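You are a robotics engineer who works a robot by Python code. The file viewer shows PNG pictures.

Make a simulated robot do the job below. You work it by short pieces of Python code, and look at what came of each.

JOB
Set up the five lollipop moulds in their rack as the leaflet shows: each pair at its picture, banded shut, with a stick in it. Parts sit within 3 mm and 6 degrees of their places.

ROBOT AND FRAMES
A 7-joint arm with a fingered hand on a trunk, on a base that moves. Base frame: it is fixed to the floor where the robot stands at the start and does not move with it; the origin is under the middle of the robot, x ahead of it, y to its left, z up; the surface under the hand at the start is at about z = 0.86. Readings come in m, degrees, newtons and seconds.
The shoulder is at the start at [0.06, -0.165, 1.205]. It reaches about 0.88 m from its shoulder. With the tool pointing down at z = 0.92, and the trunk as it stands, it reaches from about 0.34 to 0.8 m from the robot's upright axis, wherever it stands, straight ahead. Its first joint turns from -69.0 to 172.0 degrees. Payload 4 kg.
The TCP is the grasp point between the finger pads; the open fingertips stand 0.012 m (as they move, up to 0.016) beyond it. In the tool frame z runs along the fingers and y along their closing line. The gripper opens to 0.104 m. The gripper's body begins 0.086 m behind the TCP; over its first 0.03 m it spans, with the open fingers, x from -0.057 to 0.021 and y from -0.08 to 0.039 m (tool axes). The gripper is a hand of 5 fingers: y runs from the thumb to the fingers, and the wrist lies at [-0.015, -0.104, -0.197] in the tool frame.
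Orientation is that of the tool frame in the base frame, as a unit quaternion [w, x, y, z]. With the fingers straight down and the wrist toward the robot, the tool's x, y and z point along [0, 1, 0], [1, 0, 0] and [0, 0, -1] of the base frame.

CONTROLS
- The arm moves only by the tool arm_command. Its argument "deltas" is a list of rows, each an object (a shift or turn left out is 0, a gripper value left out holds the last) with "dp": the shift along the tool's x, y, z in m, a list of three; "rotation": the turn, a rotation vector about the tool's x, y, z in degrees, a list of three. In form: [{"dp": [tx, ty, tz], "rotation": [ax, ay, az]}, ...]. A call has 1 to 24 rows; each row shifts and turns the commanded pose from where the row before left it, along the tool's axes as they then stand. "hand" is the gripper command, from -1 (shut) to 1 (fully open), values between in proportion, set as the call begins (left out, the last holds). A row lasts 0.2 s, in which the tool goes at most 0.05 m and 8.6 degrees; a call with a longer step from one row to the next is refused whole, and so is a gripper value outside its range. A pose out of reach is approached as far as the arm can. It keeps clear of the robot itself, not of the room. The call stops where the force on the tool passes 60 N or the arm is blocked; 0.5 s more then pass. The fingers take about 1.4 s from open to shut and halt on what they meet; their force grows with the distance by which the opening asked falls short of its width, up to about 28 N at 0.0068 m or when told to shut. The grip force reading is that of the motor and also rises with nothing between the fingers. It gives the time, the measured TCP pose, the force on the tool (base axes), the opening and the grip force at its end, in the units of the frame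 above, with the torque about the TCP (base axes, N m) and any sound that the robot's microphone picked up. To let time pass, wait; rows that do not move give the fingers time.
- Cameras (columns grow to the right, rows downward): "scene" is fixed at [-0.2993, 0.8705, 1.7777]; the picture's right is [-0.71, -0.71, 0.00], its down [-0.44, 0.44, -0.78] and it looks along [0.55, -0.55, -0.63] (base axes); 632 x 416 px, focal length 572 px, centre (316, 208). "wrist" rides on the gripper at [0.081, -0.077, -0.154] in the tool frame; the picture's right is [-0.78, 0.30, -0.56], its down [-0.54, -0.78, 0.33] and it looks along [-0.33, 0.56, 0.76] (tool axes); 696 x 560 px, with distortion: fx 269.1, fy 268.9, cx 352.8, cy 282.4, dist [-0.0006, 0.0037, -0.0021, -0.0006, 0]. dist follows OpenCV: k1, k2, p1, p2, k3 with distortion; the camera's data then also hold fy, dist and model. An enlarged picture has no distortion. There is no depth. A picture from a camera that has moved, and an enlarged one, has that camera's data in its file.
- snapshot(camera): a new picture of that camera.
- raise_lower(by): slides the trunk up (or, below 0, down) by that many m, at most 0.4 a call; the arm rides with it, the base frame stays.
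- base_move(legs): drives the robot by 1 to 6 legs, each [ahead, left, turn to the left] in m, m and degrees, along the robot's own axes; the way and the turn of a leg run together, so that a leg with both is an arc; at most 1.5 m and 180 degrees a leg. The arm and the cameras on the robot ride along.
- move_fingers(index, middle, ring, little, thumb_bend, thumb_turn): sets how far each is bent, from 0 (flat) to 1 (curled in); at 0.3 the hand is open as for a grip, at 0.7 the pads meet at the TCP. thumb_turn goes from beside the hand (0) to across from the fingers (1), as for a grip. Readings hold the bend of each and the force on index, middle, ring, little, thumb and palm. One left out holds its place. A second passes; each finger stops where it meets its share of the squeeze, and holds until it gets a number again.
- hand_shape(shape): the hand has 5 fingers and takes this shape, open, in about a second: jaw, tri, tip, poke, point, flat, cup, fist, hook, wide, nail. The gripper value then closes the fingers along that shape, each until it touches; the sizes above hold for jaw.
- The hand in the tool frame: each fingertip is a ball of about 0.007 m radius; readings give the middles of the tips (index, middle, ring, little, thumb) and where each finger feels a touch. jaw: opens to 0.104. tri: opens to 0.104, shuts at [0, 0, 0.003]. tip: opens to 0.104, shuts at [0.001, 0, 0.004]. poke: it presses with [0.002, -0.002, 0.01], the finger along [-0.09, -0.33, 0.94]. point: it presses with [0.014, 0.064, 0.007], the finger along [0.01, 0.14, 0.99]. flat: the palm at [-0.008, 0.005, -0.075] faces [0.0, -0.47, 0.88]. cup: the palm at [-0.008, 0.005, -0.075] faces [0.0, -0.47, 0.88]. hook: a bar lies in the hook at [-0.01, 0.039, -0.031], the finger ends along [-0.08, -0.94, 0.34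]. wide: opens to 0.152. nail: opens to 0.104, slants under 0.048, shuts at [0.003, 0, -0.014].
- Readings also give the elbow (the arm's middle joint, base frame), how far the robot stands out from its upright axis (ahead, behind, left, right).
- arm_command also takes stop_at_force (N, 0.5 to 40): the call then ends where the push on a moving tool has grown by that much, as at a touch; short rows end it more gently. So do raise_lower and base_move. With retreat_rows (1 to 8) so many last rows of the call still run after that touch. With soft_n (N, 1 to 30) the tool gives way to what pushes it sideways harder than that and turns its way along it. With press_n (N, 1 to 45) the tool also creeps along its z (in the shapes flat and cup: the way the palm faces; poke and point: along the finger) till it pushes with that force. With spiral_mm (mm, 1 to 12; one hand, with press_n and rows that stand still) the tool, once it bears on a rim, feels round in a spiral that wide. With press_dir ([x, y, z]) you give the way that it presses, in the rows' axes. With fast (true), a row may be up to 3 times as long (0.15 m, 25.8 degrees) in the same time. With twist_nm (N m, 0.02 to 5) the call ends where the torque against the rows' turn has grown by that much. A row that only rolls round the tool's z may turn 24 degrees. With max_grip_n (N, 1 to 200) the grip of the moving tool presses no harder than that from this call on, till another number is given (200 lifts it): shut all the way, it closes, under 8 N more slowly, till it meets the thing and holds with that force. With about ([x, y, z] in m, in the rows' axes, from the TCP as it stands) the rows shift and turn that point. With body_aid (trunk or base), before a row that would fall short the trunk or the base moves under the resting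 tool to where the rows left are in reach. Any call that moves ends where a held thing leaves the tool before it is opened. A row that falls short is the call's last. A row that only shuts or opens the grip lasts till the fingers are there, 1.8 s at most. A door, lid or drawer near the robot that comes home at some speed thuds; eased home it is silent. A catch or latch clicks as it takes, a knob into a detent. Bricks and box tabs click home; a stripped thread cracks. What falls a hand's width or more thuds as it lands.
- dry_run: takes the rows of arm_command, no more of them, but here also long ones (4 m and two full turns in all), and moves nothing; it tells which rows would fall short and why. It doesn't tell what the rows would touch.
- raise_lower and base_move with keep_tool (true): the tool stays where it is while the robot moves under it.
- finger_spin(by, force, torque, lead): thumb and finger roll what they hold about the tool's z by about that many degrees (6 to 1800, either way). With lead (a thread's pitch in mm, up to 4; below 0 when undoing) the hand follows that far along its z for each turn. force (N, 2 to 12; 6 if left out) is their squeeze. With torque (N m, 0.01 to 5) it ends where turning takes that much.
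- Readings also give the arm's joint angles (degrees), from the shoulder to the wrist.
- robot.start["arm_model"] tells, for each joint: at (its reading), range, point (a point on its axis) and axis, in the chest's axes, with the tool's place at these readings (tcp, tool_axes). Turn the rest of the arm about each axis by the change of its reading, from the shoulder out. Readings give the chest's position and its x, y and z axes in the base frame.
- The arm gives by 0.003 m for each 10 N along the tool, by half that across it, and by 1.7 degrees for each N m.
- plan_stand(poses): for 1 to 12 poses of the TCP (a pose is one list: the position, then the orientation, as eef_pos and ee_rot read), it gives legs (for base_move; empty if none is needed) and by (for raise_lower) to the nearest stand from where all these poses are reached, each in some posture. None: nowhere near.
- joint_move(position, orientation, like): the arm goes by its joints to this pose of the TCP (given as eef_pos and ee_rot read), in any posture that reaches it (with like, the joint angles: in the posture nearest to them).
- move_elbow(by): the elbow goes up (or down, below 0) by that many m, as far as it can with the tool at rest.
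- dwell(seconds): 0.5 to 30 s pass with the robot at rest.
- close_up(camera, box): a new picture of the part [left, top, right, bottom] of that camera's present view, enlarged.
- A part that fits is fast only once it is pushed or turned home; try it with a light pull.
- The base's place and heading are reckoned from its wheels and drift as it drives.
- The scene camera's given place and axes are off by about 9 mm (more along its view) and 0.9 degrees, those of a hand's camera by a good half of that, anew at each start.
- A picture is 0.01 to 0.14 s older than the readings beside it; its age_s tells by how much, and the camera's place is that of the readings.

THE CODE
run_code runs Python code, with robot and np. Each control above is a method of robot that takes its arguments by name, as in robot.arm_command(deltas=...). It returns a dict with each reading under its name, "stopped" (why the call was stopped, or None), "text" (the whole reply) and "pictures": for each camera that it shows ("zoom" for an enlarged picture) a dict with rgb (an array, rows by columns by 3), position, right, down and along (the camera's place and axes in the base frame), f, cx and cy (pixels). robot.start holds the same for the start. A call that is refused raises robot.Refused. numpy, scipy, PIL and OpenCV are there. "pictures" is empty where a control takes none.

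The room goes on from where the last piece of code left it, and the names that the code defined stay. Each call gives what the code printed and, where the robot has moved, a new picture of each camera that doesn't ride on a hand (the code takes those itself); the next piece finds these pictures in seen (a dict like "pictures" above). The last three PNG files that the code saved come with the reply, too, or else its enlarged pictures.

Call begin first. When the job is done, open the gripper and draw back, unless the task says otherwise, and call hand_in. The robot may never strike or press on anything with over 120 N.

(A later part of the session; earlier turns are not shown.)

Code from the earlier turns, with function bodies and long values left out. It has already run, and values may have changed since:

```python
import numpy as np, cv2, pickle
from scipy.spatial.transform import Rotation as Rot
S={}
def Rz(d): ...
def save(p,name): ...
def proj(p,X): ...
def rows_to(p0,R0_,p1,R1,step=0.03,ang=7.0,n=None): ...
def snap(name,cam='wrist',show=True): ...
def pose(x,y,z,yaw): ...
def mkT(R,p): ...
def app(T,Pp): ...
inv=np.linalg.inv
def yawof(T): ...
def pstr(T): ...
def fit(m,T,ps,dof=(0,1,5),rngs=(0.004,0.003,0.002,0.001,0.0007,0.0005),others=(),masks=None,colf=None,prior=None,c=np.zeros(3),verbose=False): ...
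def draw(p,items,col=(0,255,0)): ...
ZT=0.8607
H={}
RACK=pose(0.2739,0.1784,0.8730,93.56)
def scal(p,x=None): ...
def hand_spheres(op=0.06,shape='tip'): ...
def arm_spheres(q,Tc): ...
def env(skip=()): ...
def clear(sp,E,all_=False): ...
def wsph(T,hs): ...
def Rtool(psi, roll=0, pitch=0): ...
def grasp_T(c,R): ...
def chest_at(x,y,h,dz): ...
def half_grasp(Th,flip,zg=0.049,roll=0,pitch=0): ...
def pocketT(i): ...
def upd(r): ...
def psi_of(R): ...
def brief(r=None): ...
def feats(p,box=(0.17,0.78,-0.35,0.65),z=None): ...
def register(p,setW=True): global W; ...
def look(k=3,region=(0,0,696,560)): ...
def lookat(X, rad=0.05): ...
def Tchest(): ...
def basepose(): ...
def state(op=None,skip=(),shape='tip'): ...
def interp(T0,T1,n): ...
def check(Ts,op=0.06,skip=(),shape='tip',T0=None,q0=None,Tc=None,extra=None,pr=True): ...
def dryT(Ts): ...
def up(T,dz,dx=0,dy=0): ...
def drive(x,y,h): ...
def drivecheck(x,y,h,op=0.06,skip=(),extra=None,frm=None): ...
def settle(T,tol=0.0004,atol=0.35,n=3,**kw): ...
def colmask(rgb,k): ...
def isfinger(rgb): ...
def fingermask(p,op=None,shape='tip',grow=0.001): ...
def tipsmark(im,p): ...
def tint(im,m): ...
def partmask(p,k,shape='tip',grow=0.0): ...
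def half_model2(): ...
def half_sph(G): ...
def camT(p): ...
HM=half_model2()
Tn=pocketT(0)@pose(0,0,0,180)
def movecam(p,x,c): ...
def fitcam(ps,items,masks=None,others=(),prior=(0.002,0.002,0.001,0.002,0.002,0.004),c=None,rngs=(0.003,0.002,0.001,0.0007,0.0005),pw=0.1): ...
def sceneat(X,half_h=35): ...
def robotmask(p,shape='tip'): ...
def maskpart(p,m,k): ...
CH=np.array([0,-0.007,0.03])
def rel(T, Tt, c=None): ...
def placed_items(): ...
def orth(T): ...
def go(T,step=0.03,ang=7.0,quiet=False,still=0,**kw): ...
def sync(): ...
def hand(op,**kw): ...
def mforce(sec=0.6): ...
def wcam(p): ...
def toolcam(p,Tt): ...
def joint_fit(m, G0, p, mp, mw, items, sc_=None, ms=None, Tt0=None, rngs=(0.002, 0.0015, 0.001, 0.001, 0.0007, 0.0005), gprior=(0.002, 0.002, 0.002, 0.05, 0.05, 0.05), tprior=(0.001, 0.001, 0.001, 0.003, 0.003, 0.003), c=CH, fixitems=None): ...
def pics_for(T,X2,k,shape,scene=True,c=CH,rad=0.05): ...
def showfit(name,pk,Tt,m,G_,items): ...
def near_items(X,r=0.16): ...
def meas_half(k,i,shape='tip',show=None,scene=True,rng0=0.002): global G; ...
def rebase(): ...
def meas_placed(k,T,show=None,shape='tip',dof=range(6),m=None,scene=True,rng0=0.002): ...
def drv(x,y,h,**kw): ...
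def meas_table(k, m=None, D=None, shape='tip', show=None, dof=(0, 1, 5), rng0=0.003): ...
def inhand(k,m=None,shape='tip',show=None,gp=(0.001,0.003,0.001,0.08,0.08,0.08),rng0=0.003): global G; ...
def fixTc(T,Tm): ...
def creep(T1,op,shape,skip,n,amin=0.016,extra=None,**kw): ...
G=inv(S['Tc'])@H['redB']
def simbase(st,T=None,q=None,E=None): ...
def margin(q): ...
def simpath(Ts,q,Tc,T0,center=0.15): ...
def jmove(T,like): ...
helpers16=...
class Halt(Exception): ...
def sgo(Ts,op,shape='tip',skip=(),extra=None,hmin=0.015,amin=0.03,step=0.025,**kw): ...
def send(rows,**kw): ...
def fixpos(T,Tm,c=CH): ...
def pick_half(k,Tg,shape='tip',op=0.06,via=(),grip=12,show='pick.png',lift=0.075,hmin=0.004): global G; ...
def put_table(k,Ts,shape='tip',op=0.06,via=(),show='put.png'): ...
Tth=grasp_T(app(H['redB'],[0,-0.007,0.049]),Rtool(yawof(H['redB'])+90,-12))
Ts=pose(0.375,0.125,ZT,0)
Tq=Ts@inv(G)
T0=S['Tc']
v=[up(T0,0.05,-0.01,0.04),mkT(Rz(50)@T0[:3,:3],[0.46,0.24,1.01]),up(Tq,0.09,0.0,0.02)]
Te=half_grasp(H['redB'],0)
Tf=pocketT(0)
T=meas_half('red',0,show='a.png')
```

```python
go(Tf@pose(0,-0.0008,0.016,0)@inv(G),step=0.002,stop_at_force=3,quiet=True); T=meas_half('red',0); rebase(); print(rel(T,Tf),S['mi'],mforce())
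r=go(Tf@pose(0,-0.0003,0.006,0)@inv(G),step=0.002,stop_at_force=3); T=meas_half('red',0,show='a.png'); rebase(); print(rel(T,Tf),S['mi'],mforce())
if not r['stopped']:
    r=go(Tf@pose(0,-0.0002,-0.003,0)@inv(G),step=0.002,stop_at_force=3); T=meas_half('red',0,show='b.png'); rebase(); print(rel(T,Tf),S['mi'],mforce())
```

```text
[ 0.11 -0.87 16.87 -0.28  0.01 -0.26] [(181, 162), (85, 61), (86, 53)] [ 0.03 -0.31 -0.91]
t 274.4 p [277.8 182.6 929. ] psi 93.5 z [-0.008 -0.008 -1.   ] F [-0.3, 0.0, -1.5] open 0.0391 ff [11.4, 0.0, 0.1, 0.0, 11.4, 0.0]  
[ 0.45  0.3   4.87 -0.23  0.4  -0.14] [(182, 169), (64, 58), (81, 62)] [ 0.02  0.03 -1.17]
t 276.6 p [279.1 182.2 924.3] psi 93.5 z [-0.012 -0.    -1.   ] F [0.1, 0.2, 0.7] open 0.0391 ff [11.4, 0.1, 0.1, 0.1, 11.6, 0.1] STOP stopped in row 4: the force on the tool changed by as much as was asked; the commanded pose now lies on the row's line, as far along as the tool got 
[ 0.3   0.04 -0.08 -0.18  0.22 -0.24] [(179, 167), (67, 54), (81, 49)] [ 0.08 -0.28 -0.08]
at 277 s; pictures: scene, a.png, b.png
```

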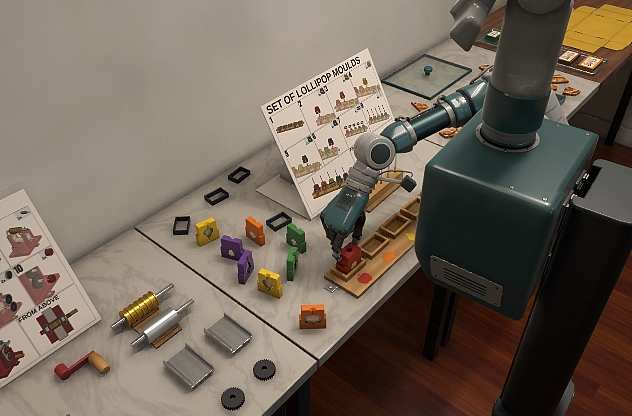

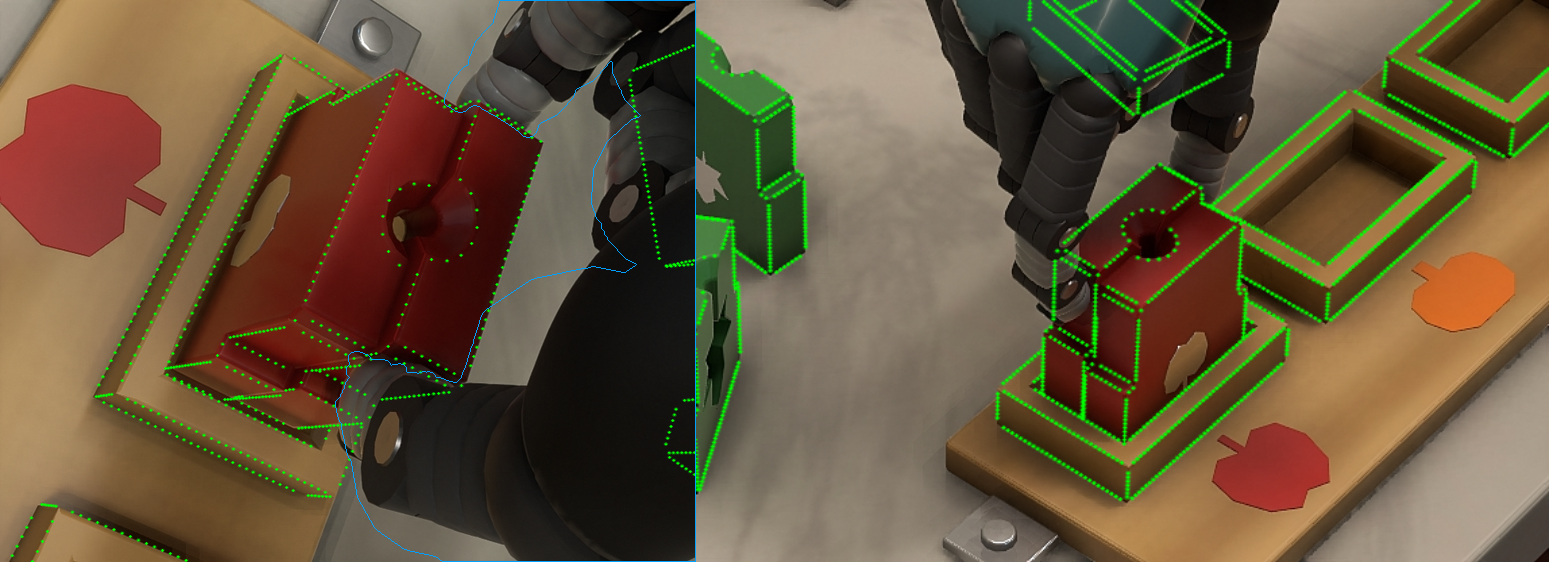

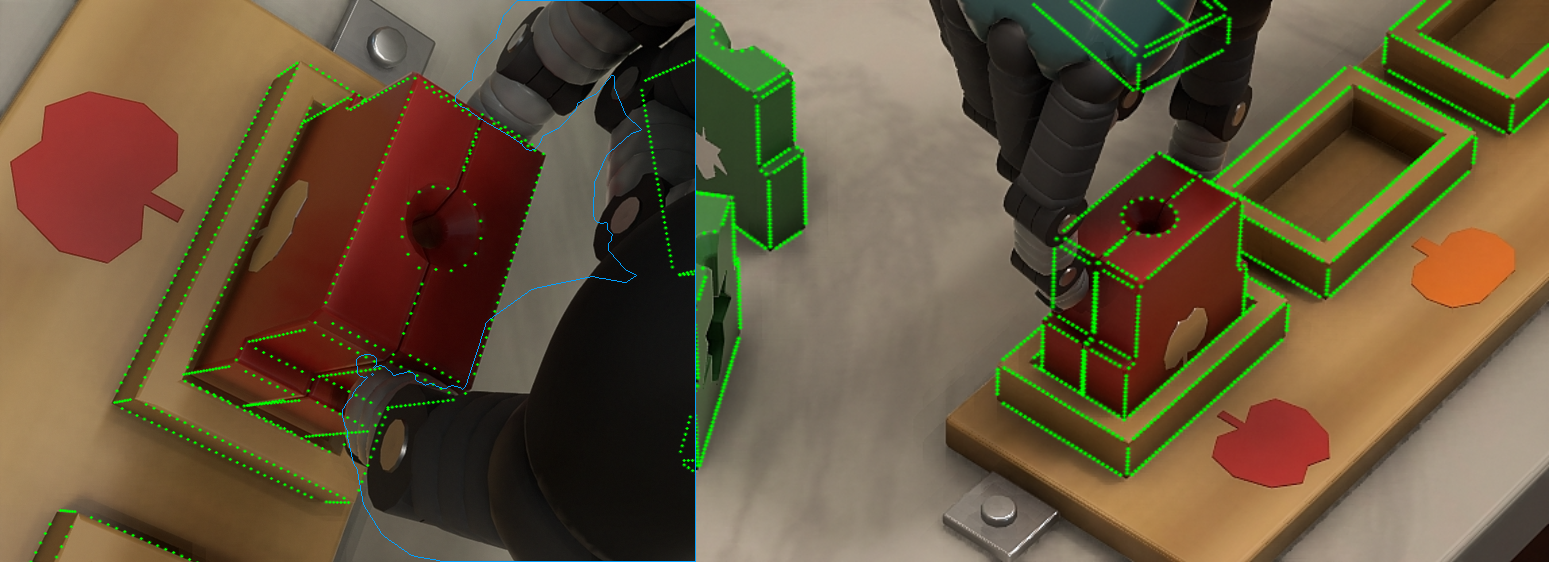

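```python
helpers17=r'''
def release_half(k,i,Tt,show='rel.png'):
    H[k]=S['Tc']@G
    hand(0.05); hand(0.06)
    r=go(up(S['Tc'],0.025),step=0.005,quiet=True,stop_at_force=4); go(up(S['Tc'],0.03),step=0.015,quiet=True)
    T=meas_placed(k,H[k],show,dof=(0,1,5)) if False else None
    H[k]=pose(H[k][0,3],H[k][1,3],RACK[2,3],yawof(H[k]))
    H[k]=meas_placed(k,H[k],show,scene=SCENE); print('  rests',k,rel(H[k],Tt),S['mi'])
def place_half(k,i,near,first,via=()):
    Tt=pocketT(i)@pose(0,0,0,180 if near else 0); sg=1 if first else -1
    def step_(y,z,st,f=3,show=None,x=0,rng0=0.002):
        r=go(Tt@pose(x,y,z,0)@inv(G),step=st,stop_at_force=f,quiet=True)
        T=meas_half(k,i,show=show,scene=SCENE,rng0=rng0); rebase(); e=rel(T,Tt); print('  ',e,S['mi'],r['ft_force'])
        if S['mi'][1][1]<30 or S['mi'][0][1]<60: raise Halt('poor fit')
        return r,e
    sgo(list(via)+[Tt@pose(0,sg*0.006,0.072,0)@inv(G)],0.046,extra=half_sph(G),hmin=0.008)
    sync(); T=meas_half(k,i,rng0=0.003,scene=SCENE); rebase(); print('  ',rel(T,Tt),S['mi'])
    r,e=step_(sg*0.005,0.04,0.008)
    if r['stopped']: raise Halt('touch')
    r,e=step_(sg*0.003,0.019,0.006)
    if r['stopped']: raise Halt('touch')
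    for it in range(3):
        r,e=step_(0.002 if first else -0.0008,0.0165,0.002,show='a.png')
        if abs(e[0])<1.0 and abs(e[1]-(2 if first else -0.8))<1.0 and abs(e[5])<1.2: break
    r,e=step_(0.002 if first else -0.0003,0.005,0.002)
    if r['stopped'] and e[2]>2: raise Halt('stuck')
    if first: r,e=step_(-0.0009,0.002,0.0015,f=2)
    r,e=step_(-0.0009 if first else -0.0002,-0.003,0.0015,f=2.5,show='b.png')
    if e[2]>1.2: raise Halt('not down')
    if first and e[1]>-0.2: go(S['Tc']@G@pose(0,-(e[1]/1000+0.0008),0,0)@inv(G),step=0.001,quiet=True)
    release_half(k,i,Tt)
'''
open('helpers17.py','w').write(helpers17); exec(helpers17); SCENE=True
release_half('redB',0,Tf); H['redA']=meas_placed('red',H['redA']); print(rel(H['redA'],Tn))
Te=half_grasp(H['orB'],1)
pick_half('orB',Te,via=[mkT(Rtool(50),[0.38,0.22,1.0]),up(Te,0.07)])
```

```text
rests redB [ 0.84  0.02  0.1  -0.01 -0.23  0.52] (359, 0.026)
[-0.18 -0.65 -0.33 -0.65 -0.3   0.23]
  sgo hand 38 arm 132 (now 134) q [ 55.  34. -72.  99.  26. -78.  73.]
  seen orB [-2.3   0.21 -0.21  0.    0.    0.64] (177, 0.162)
  seen orB [ 0.65 -0.12  0.26  0.    0.    0.48] (162, 0.103)
  seen orB [ 0.45 -0.56 -0.52  0.    0.    0.31] (155, 0.073)
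  grasp err [-0.56  0.49 -0.52 -0.   -0.   -0.  ]
t 292.3 p [502.7 251.7 912.5] psi -0.3 z [ 0.001  0.004 -1.   ] F [0.0, 0.5, -0.5] open 0.0402 ff [11.1, 0.0, 0.0, 0.0, 11.1, 0.0]  
  in hand moved [ 0.35 -0.29  0.19  0.62  0.04 -0.23] (273, 0.019) centre [ 0.9 -0.9  5.3]
  in hand moved [-0.02 -0.2   0.38  0.15  0.04 -0.05] (274, 0.013) centre [ 1.1 -0.9  5. ]
at 295 s; pictures: scene, rel.png, pick.png
```

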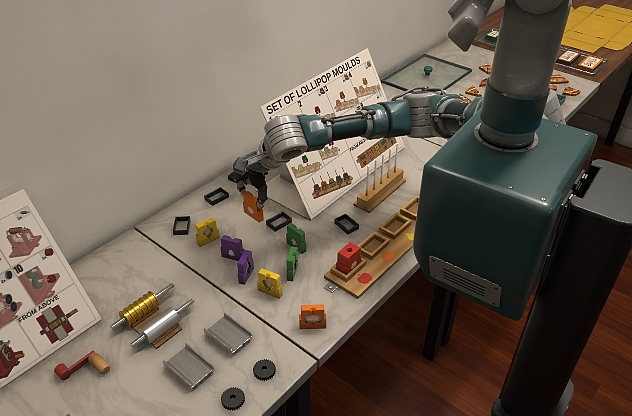

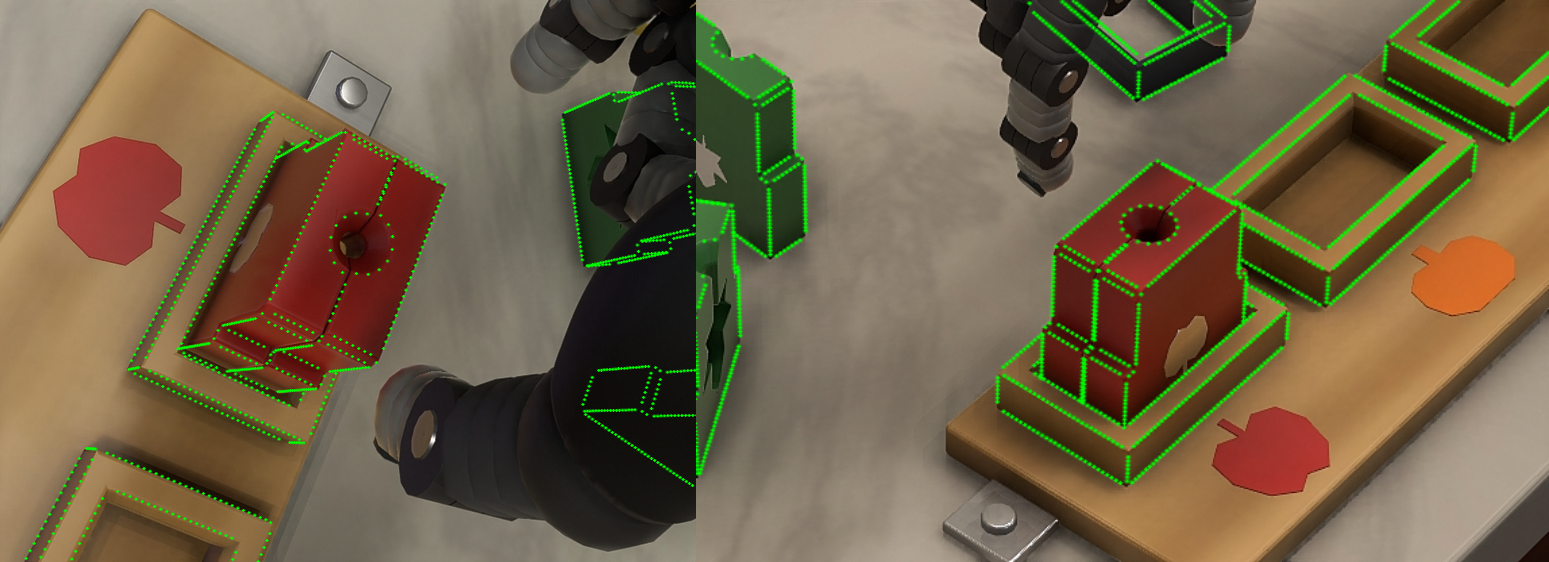

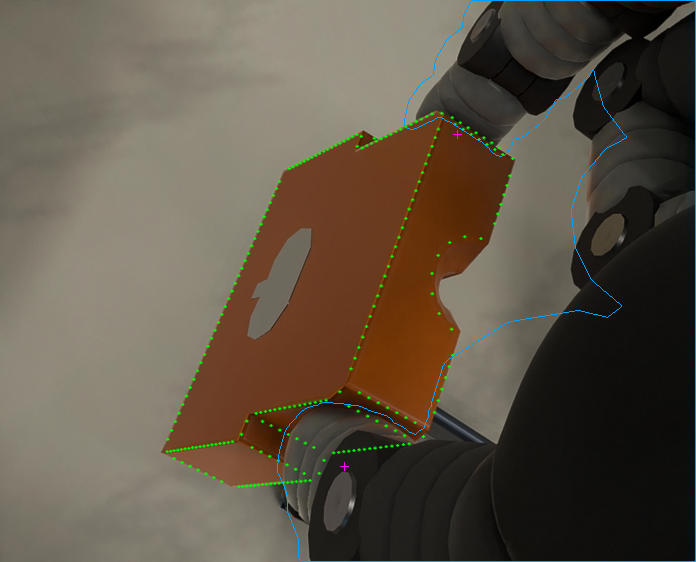

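```python
_rm=robotmask
def robotmask(p,shape='tip'):
    m=_rm(p,shape); Pp=app(Tchest(),[(x,y,z) for x in (-0.11,0.115) for y in (-0.105,0.105) for z in (-0.185,0.075)])
    cv2.fillConvexPoly(m,cv2.convexHull(np.clip(proj(p,Pp),-2e4,2e4).astype(np.int32)),0); return m
s=scal(snap('s','scene',show=False)); save(tint(s['rgb'],robotmask(s)),'c.png')
place_half('orB',1,True,True,via=[mkT(Rtool(40),[0.38,0.17,1.01])])
```

```text
sgo hand 23 arm 149 (now 149) q [ 52.  83. -74. 126. 106. -51. -56.]
   [-0.75  8.93 71.72  0.84  0.14  1.82] [(366, 310), (124, 101), (133, 88)]
   [ 0.75  4.05 39.51 -0.49 -0.21 -0.82] [(292, 254), (127, 91), (132, 66)] [0.0, 0.0, -2.5]
   [ 0.97  1.38 19.07 -0.69  0.05 -1.32] [(251, 232), (131, 103), (133, 86)] [0.1, -0.2, -2.1]
   [ 0.12  1.36 16.84 -0.06  0.26 -0.51] [(248, 231), (132, 105), (135, 98)] [-0.1, 0.2, -1.3]
   [-0.58  3.37  4.3   0.33 -0.05  1.27] [(226, 213), (130, 101), (125, 69)] [0.1, -0.9, -1.6]
   [ 0.04  0.04  1.66  0.26 -0.18  0.56] [(213, 201), (101, 73), (98, 62)] [0.2, 0.3, -1.0]
t 305.9 p [268.9  90.8 925.6] psi 92.8 z [-0.012  0.006 -1.   ] F [0.5, -0.3, -0.5] open 0.0402 ff [11.8, 0.0, 0.0, 0.0, 11.7, 0.1] STOP stopped in row 4: the force on the tool changed by as much as was asked; the commanded pose now lies on the row's line, as far along as the tool got 
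   [-0.18 -0.45  0.37  1.09 -0.28  0.25] [(215, 197), (98, 67), (98, 66)] [0.5, -0.3, -0.5]
  rests orB [-0.27 -0.41  0.04  0.22 -0.18  0.12] (424, 0.037)
at 310 s; pictures: scene, a.png, b.png, rel.png
```

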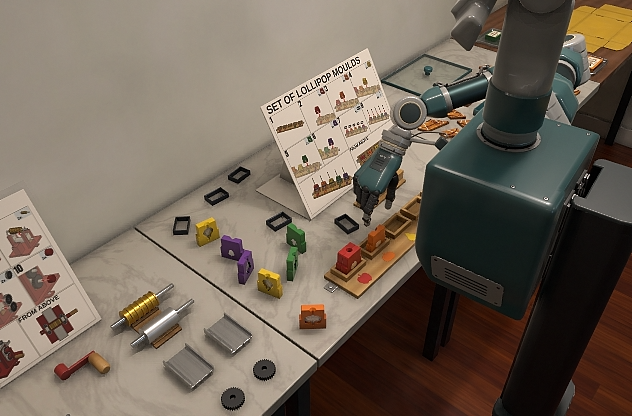

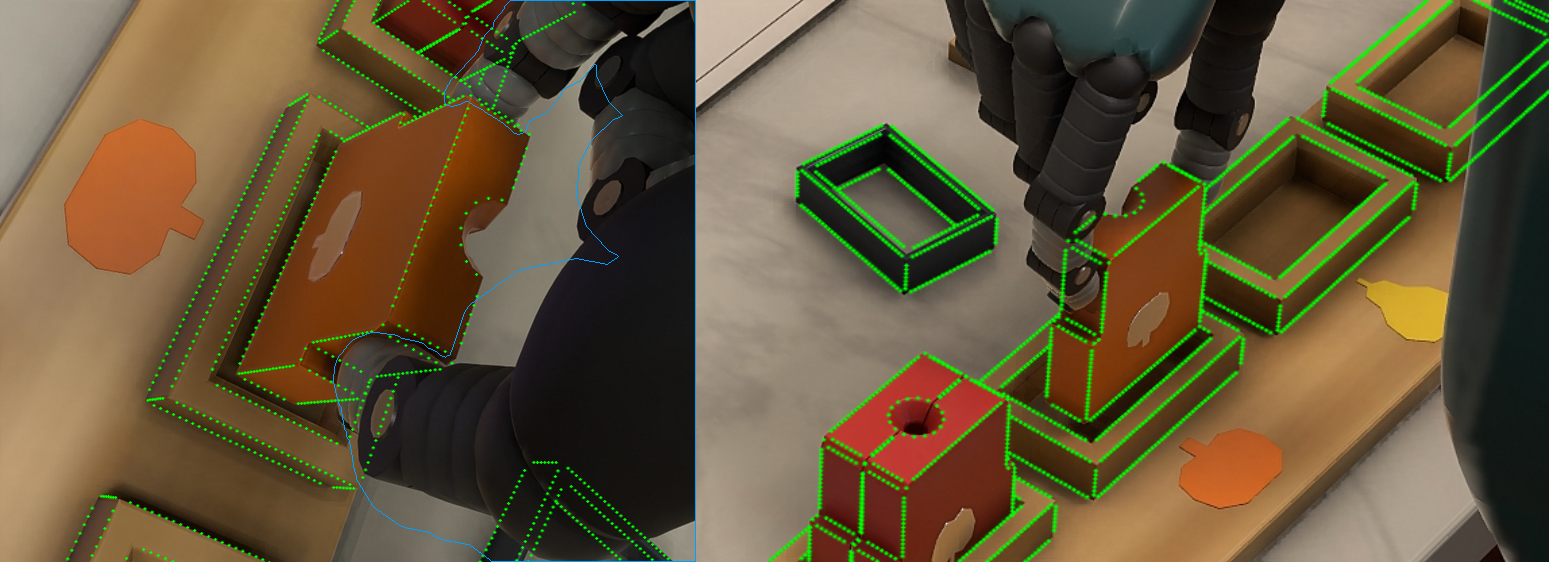

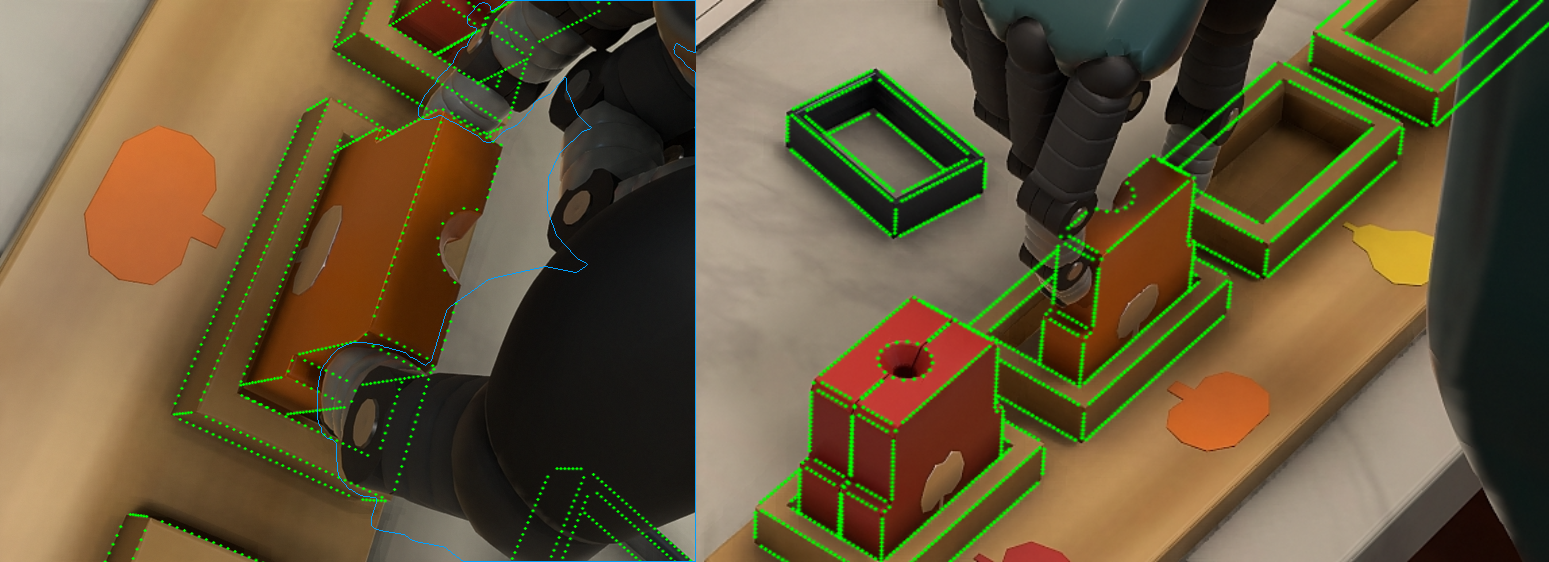

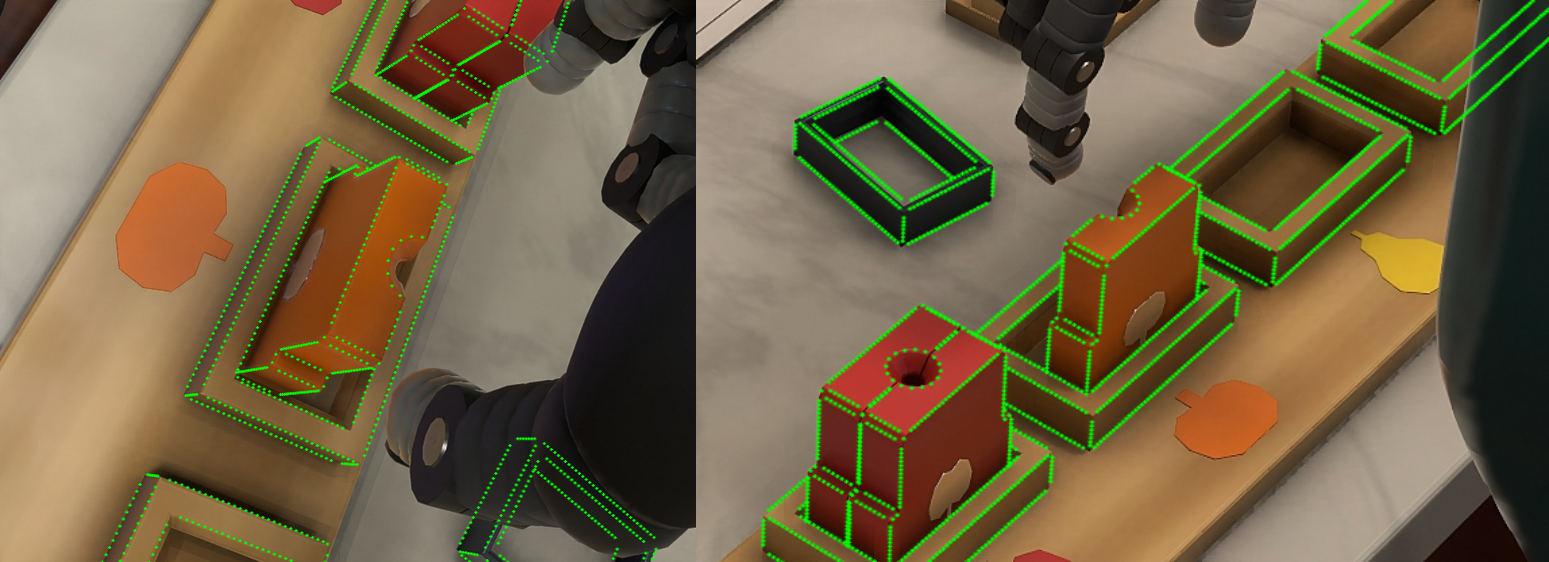

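```python
Te=half_grasp(H['orA'],0)
pick_half('orA',Te,via=[up(S['Tc'],0.02),mkT(Rtool(70),[0.26,0.28,1.0]),up(Te,0.07)])
```

```text
sgo hand 46 arm 131 (now 129) q [ 39.  32. -81. 134.  15. -81.  53.]
  seen orA [0.32 0.4  0.01 0.   0.   0.08] (174, 0.053)
  seen orA [-0.06 -0.6  -0.3   0.    0.    0.08] (164, 0.06)
  seen orA [-0.1  -0.71 -0.14  0.    0.    0.11] (152, 0.056)
  grasp err [ 0.71  0.09 -0.14  0.   -0.   -0.  ]
t 321.1 p [222.9 342.7 912.9] psi 46.6 z [-0.004 -0.005 -1.   ] F [-1.1, 0.3, 0.0] open 0.04 ff [11.2, 0.0, 0.0, 0.0, 11.3, 0.0]  
  in hand moved [-1.03  0.38  0.04  0.19 -0.47  0.22] (278, 0.027) centre [-0.3 -1.1  5.1]
  in hand moved [ 0.04  0.09  0.18 -0.2  -0.44  0.29] (272, 0.01) centre [-0.2 -1.1  4.9]
at 324 s; pictures: scene, pick.png
```

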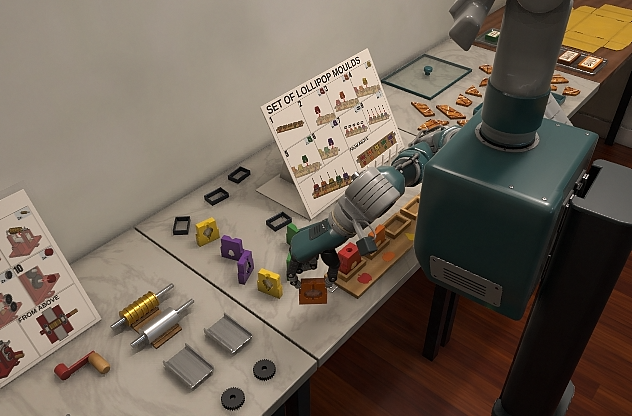

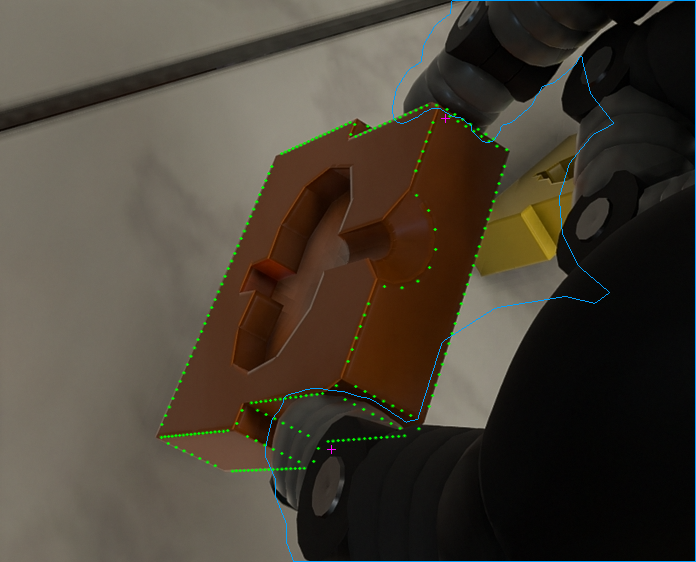

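```python
place_half('orA',1,False,False,via=[up(S['Tc'],0.025,0.02,-0.02),mkT(Rtool(85),[0.29,0.12,1.012])])
```

```text
sgo hand 14 arm 146 (now 149) q [ 47.  81. -66. 124. 103. -53. -53.]
   [-0.92 -4.27 71.83  0.41  1.05 -1.33] [(409, 330), (122, 99), (128, 86)]
   [-0.76 -7.49 40.29  0.1   0.37  0.13] [(335, 278), (119, 67), (102, 45)] [0.1, 0.7, -1.3]
   [ 0.03 -2.67 18.36 -0.44  0.06  1.41] [(271, 242), (80, 69), (74, 38)] [0.2, 0.5, -0.7]
   [ 0.25 -0.32 16.49  0.19 -0.06 -1.87] [(264, 251), (78, 61), (74, 44)] [-0.1, -0.2, -0.2]
   [ 0.69 -0.33 16.86  0.08 -0.26 -0.49] [(258, 235), (79, 66), (73, 40)] [0.2, -0.3, -2.2]
   [-0.22 -0.19  5.88  1.29 -0.42  1.35] [(229, 219), (76, 64), (61, 29)] [-0.3, 0.1, -1.2]
t 336.6 p [284.1  89.4 924.3] psi 93.8 z [ 0.02  0.   -1.  ] F [0.9, -0.4, 0.1] open 0.0383 ff [11.3, 0.0, 0.0, 0.0, 11.8, 0.0] STOP stopped in row 6: the force on the tool changed by as much as was asked; the commanded pose now lies on the row's line, as far along as the tool got 
   [-0.31 -0.25  0.1   0.48 -0.14  0.68] [(222, 212), (70, 57), (64, 44)] [0.9, -0.4, 0.1]
  rests orA [ 0.54  1.53  0.48  1.26 -0.21 -1.65] (326, 0.045)
at 341 s; pictures: scene, a.png, b.png, rel.png
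```

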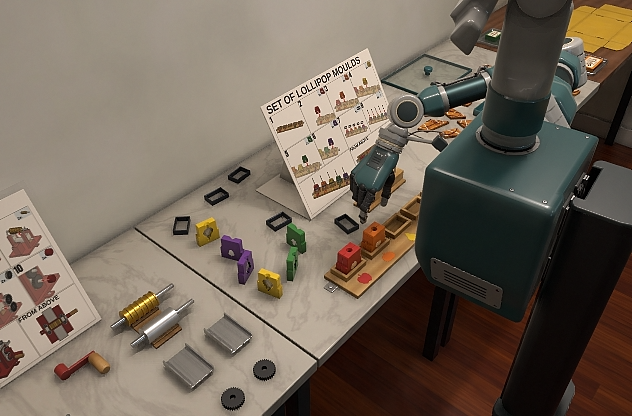

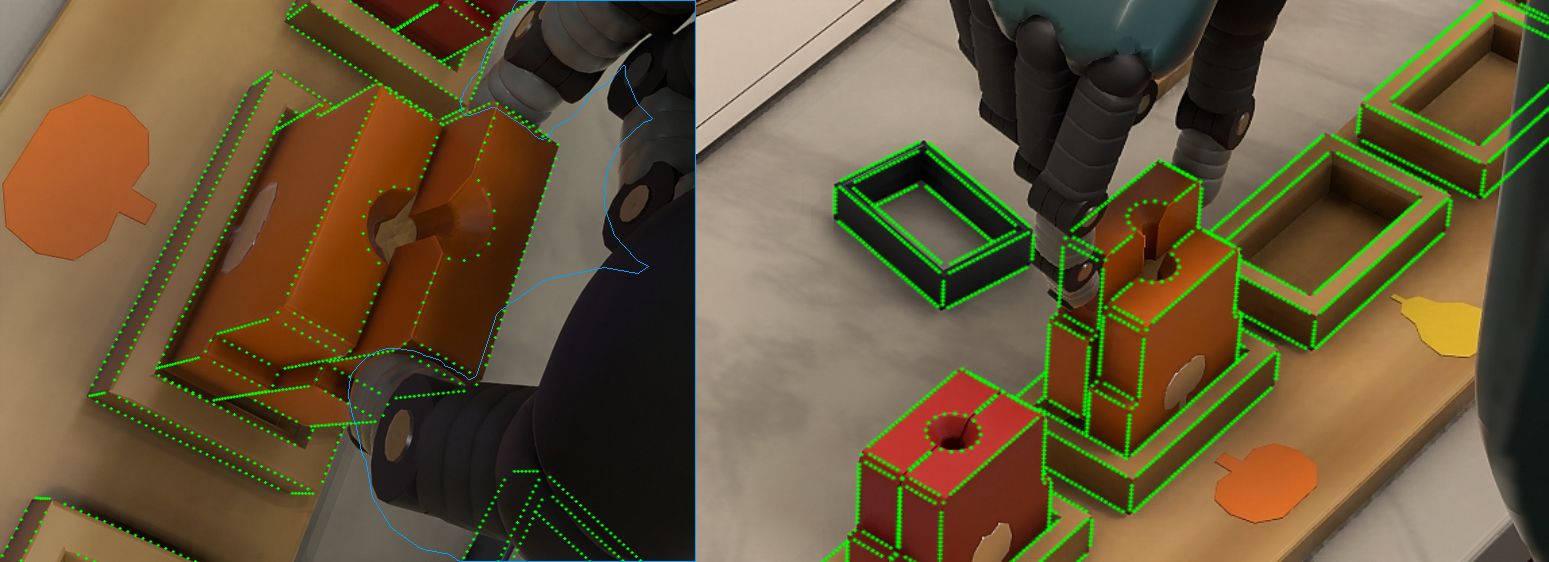

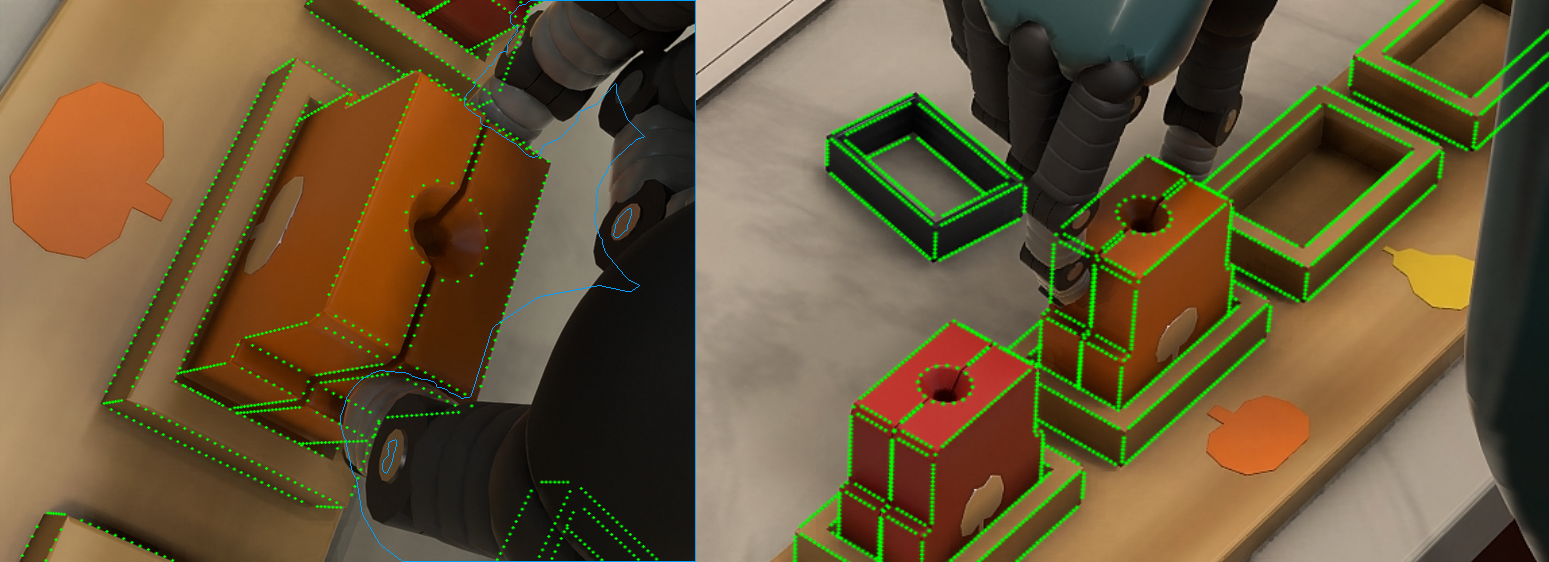

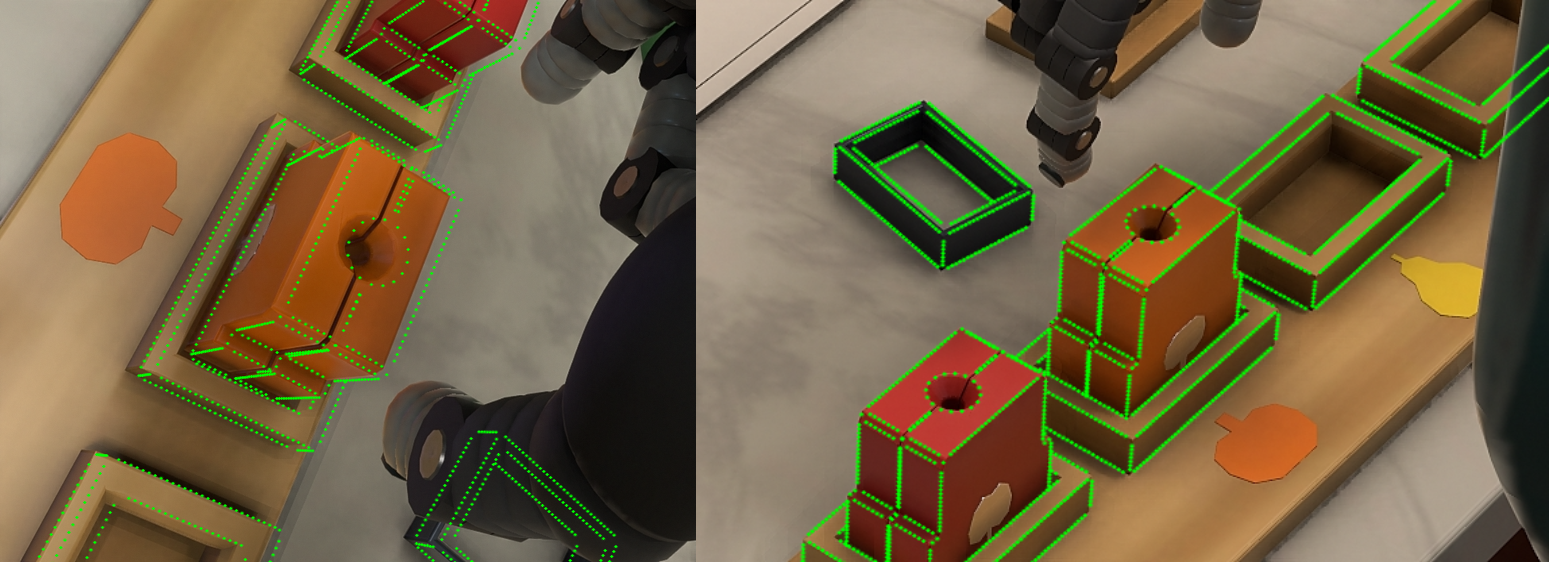

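```python
helpers18=r'''
def regcam(p,items,others,c,shape='tip'):
    mw=fingermask(p,shape=shape,grow=0.001); best=None
    for T0 in [p['T'],S['Tc']]+[up(p['T'],0,*d) for d in [(0.002,0),(-0.002,0),(0,0.002),(0,-0.002)]]:
        (q,),x,e=fitcam([toolcam(p,T0)],items,[mw],others=others,c=c,prior=(0.0015,0.0015,0.001,0.003,0.003,0.003),pw=0.06,rngs=(0.002,0.001,0.0007,0.0005))
        if best is None or (e[1]+0.02)/e[0]<(best[1][1]+0.02)/best[1][0]: best=(q,e)
    return best[0],mw,best[1]
def meas_placed(k,T,show=None,shape='tip',dof=range(6),m=None,scene=True,rng0=0.002):
    m=HM if m is None else m
    X=app(T,CH if m is HM else [0,0,0.007]); items=[o for o in near_items(X) if np.linalg.norm(o[1]-T)>1e-9]
    p=lookat([X],0.07); p,mw,e0=regcam(p,items[:1],items[1:]+[(m,T)],X,shape)
    ps=[p]; ms=[mw]
    if scene: s=sceneat(X); ps.append(s); ms.append(robotmask(s,shape))
    T,e=fit(m,T,ps,masks=ms,dof=dof,others=items,rngs=(rng0,0.0015,0.001,0.0007,0.0005),c=CH,prior=(0.003,0.003,0.001)+(0.05,)*3)
    if show: save(np.hstack([cv2.resize(im,(int(im.shape[1]*562/im.shape[0]),562)) for im in [draw(q,[(m,T)]+items) for q in ps]]),show)
    S['mi']=(e0,e); return T
'''
open('helpers18.py','w').write(helpers18); exec(helpers18)
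H['orA']=pocketT(1)@pose(0,-0.0003,0,0); H['orA']=meas_placed('or',H['orA']); print(rel(H['orA'],pocketT(1)),S['mi'])
Tth=grasp_T(app(H['yelA'],[0,-0.007,0.05]),Rtool(yawof(H['yelA'])+90)); print(clear(wsph(Tth,hand_spheres(0.036,'tri')),env(['yelA']),True))
Ts=pose(0.372,0.12,ZT,-75); print(clear(wsph(Ts@inv(H['yelA'])@Tth,hand_spheres(0.036,'tri')),env(),True),clear(wsph(half_grasp(Ts,1),hand_spheres(0.06)),env(),True))
go(up(S['Tc'],0.025),quiet=True)
pick_half('yelA',Tth,'tri',0.036,via=[up(Tth,0.09)])
```

```text
[-0.29 -0.23  0.07  0.07  0.11  0.57] ((337, 0.047), (379, 0.037))
[('grA', 11, 22), ('puA', 31, 41), ('table', 41, 0), ('puB', 77, 41)]
[('orA', 26, 22), ('rack', 32, 20), ('b5', 39, 20), ('orB', 41, 22)] [('b5', 26, 10), ('grB', 39, 28), ('table', 40, 0), ('rack', 47, 0)]
  sgo hand 25 arm 132 (now 132) q [ 59.  33. -77.  98.  88. -60. -43.]
  seen yelA [ 0.36 -0.78 -1.66  0.    0.   -0.41] (135, 0.087)
  seen yelA [ 0.86  2.    0.68  0.    0.   -0.54] (133, 0.087)
  seen yelA [ 0.22 -1.28 -0.58  0.    0.   -0.49] (131, 0.117)
  grasp err [ 0.16  1.28 -0.58 -0.   -0.   -0.  ]
t 352.4 p [351.3 342.2 913.5] psi 107.5 z [ 0.001 -0.006 -1.   ] F [-0.1, -0.1, 0.0] open 0.008 ff [5.9, 5.6, 0.1, 0.1, 11.9, 0.0]  
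  in hand moved [ 0.22 -0.47 -0.04  0.31 -0.1  -0.04] (263, 0.016) centre [-0.3 -1.7  6.6]
  in hand moved [-0.14  0.11 -0.18  0.11  0.01 -0.27] (264, 0.018) centre [-0.2 -1.6  6.8]
at 355 s; pictures: scene, pick.png
```

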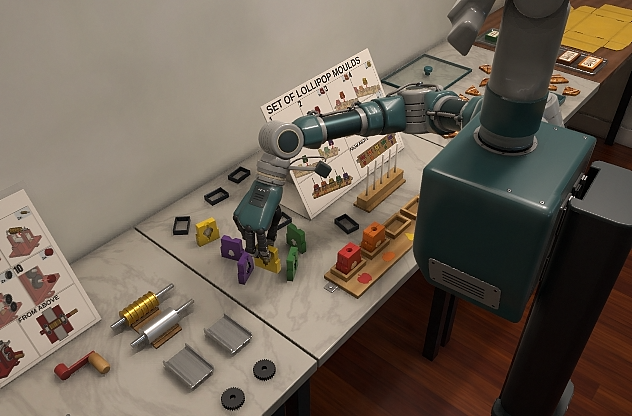

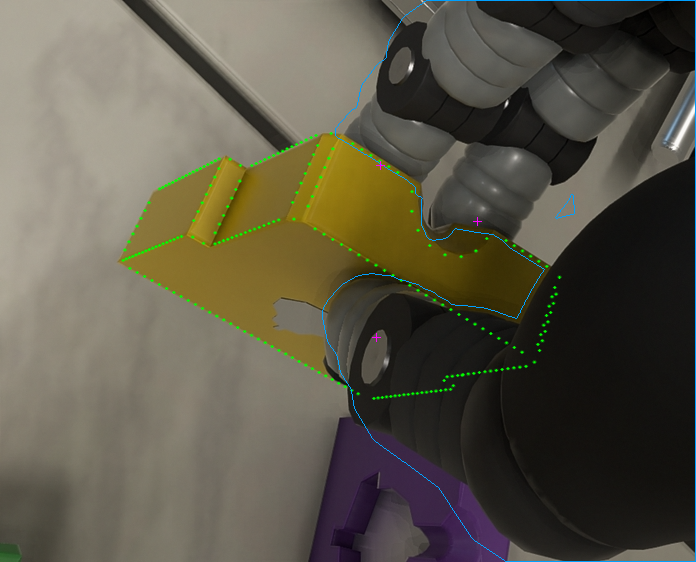

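```python
put_table('yelA',Ts,'tri',0.036,via=[up(S['Tc'],0.015),up(Ts@inv(G),0.09,0,0.02)])
go(up(S['Tc'],0.035),quiet=True)
Te=half_grasp(H['yelA'],1)
pick_half('yelA',Te,via=[up(Te,0.07)])
```

```text
sgo hand 17 arm 120 (now 118) q [ 41.  68. -69. 130.  27. -62.  64.]
  in hand moved [ 0.03 -0.36 -0.07 -2.07 -0.57 -2.79] (268, 0.032) centre [-0.2 -2.   6.9]
t 362.6 p [365.3 120.5 914. ] psi 18.3 z [ 0.027  0.017 -0.999] F [-0.7, -0.3, -0.5] open 0.0067 ff [6.6, 5.6, 0.1, 0.0, 12.6, 0.1] STOP stopped in row 5: the force on the tool changed by as much as was asked; the commanded pose now lies on the row's line, as far along as the tool got 
  down at [370.6 121.5 860.1] yaw -75.25 tilt(zx,zy) -0.18 0.10
  seen yelA [-0.6  -0.3   0.71  0.    0.    2.65] (141, 0.047)
  sgo hand 50 arm 91 (now 91) q [ 52.  63. -70. 103. 106. -64. -72.]
  seen yelA [ 0.41 -1.69  0.94  0.    0.   -0.26] (172, 0.09)
  seen yelA [ 0.44  1.16  0.43  0.    0.   -0.13] (160, 0.111)
  seen yelA [-0.31 -0.16  1.82  0.    0.   -0.07] (154, 0.083)
  grasp err [-0.16 -0.32  1.82 -0.   -0.   -0.  ]
t 378.0 p [361.  117.2 911.8] psi 107.5 z [ 0.006  0.001 -1.   ] F [0.7, -1.4, -0.2] open 0.0389 ff [12.1, 0.0, 0.0, 0.0, 12.1, 0.1]  
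  in hand moved [ 1.38  0.19 -0.42 -0.35 -0.17  0.29] (271, 0.025) centre [-0.  -1.1  3.6]
  in hand moved [-0.06  0.08 -0.09  0.19  0.19 -0.07] (270, 0.008) centre [-0.1 -1.   3.7]
at 380 s; pictures: scene, put.png, pick.png
```

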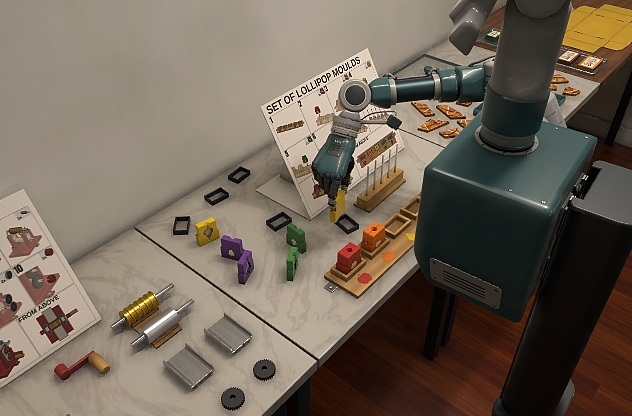

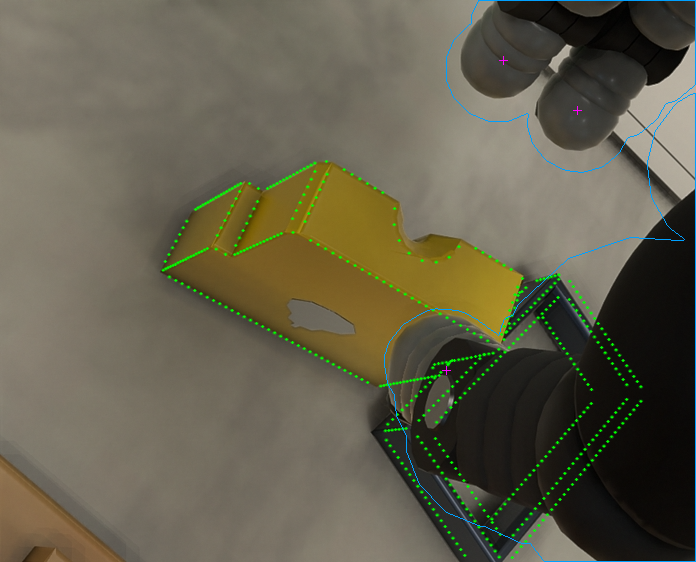

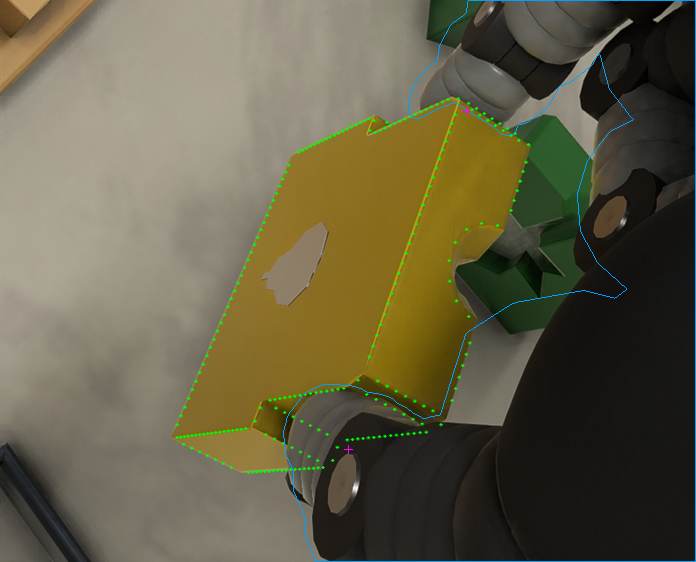

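```python
assert 'yelA' not in H and S['r']['shape']=='tip' and S['r']['opening']>0.035
place_half('yelA',2,True,True,via=[up(S['Tc'],0.025,-0.04,0.0)])
```

```text
sgo hand 16 arm 137 (now 147) q [ 46.  94. -69. 119. 120. -54. -78.]
   [ 1.76  6.94 73.79 -0.2  -0.12  0.57] [(373, 286), (122, 77), (118, 85)]
   [ 0.16  4.25 41.58 -0.49 -0.13 -0.15] [(303, 238), (121, 107), (118, 90)] [0.2, -0.7, -1.5]
   [-0.8   4.4  17.73  0.08 -0.12 -0.23] [(259, 207), (123, 99), (119, 93)] [-0.4, -0.1, -1.1]
   [ 0.73  1.22 16.52 -0.01 -0.11 -0.22] [(246, 206), (122, 91), (119, 94)] [-0.4, -0.5, -0.8]
   [ 0.55  2.43  5.19  0.02 -0.11  0.22] [(226, 191), (120, 91), (107, 80)] [0.3, 0.2, -1.1]
   [ 0.7  -0.41  1.62  0.09 -0.33 -0.27] [(209, 162), (88, 61), (77, 59)] [0.3, 0.0, -0.3]
t 390.8 p [274.8  -0.6 923.9] psi 93.2 z [ 0.016  0.008 -1.   ] F [0.1, -0.1, 0.2] open 0.0387 ff [11.8, 0.0, 0.1, 0.1, 11.6, 0.0] STOP stopped in row 4: the force on the tool changed by as much as was asked; the commanded pose now lies on the row's line, as far along as the tool got 
   [ 0.42 -0.44  0.4   0.46  0.27 -0.3 ] [(205, 161), (86, 57), (78, 58)] [0.1, -0.1, 0.2]
  rests yelA [ 0.83 -0.27 -0.12  0.07 -0.64 -0.4 ] ((375, 0.041), (424, 0.066))
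at 395 s; pictures: scene, a.png, b.png, rel.png
```

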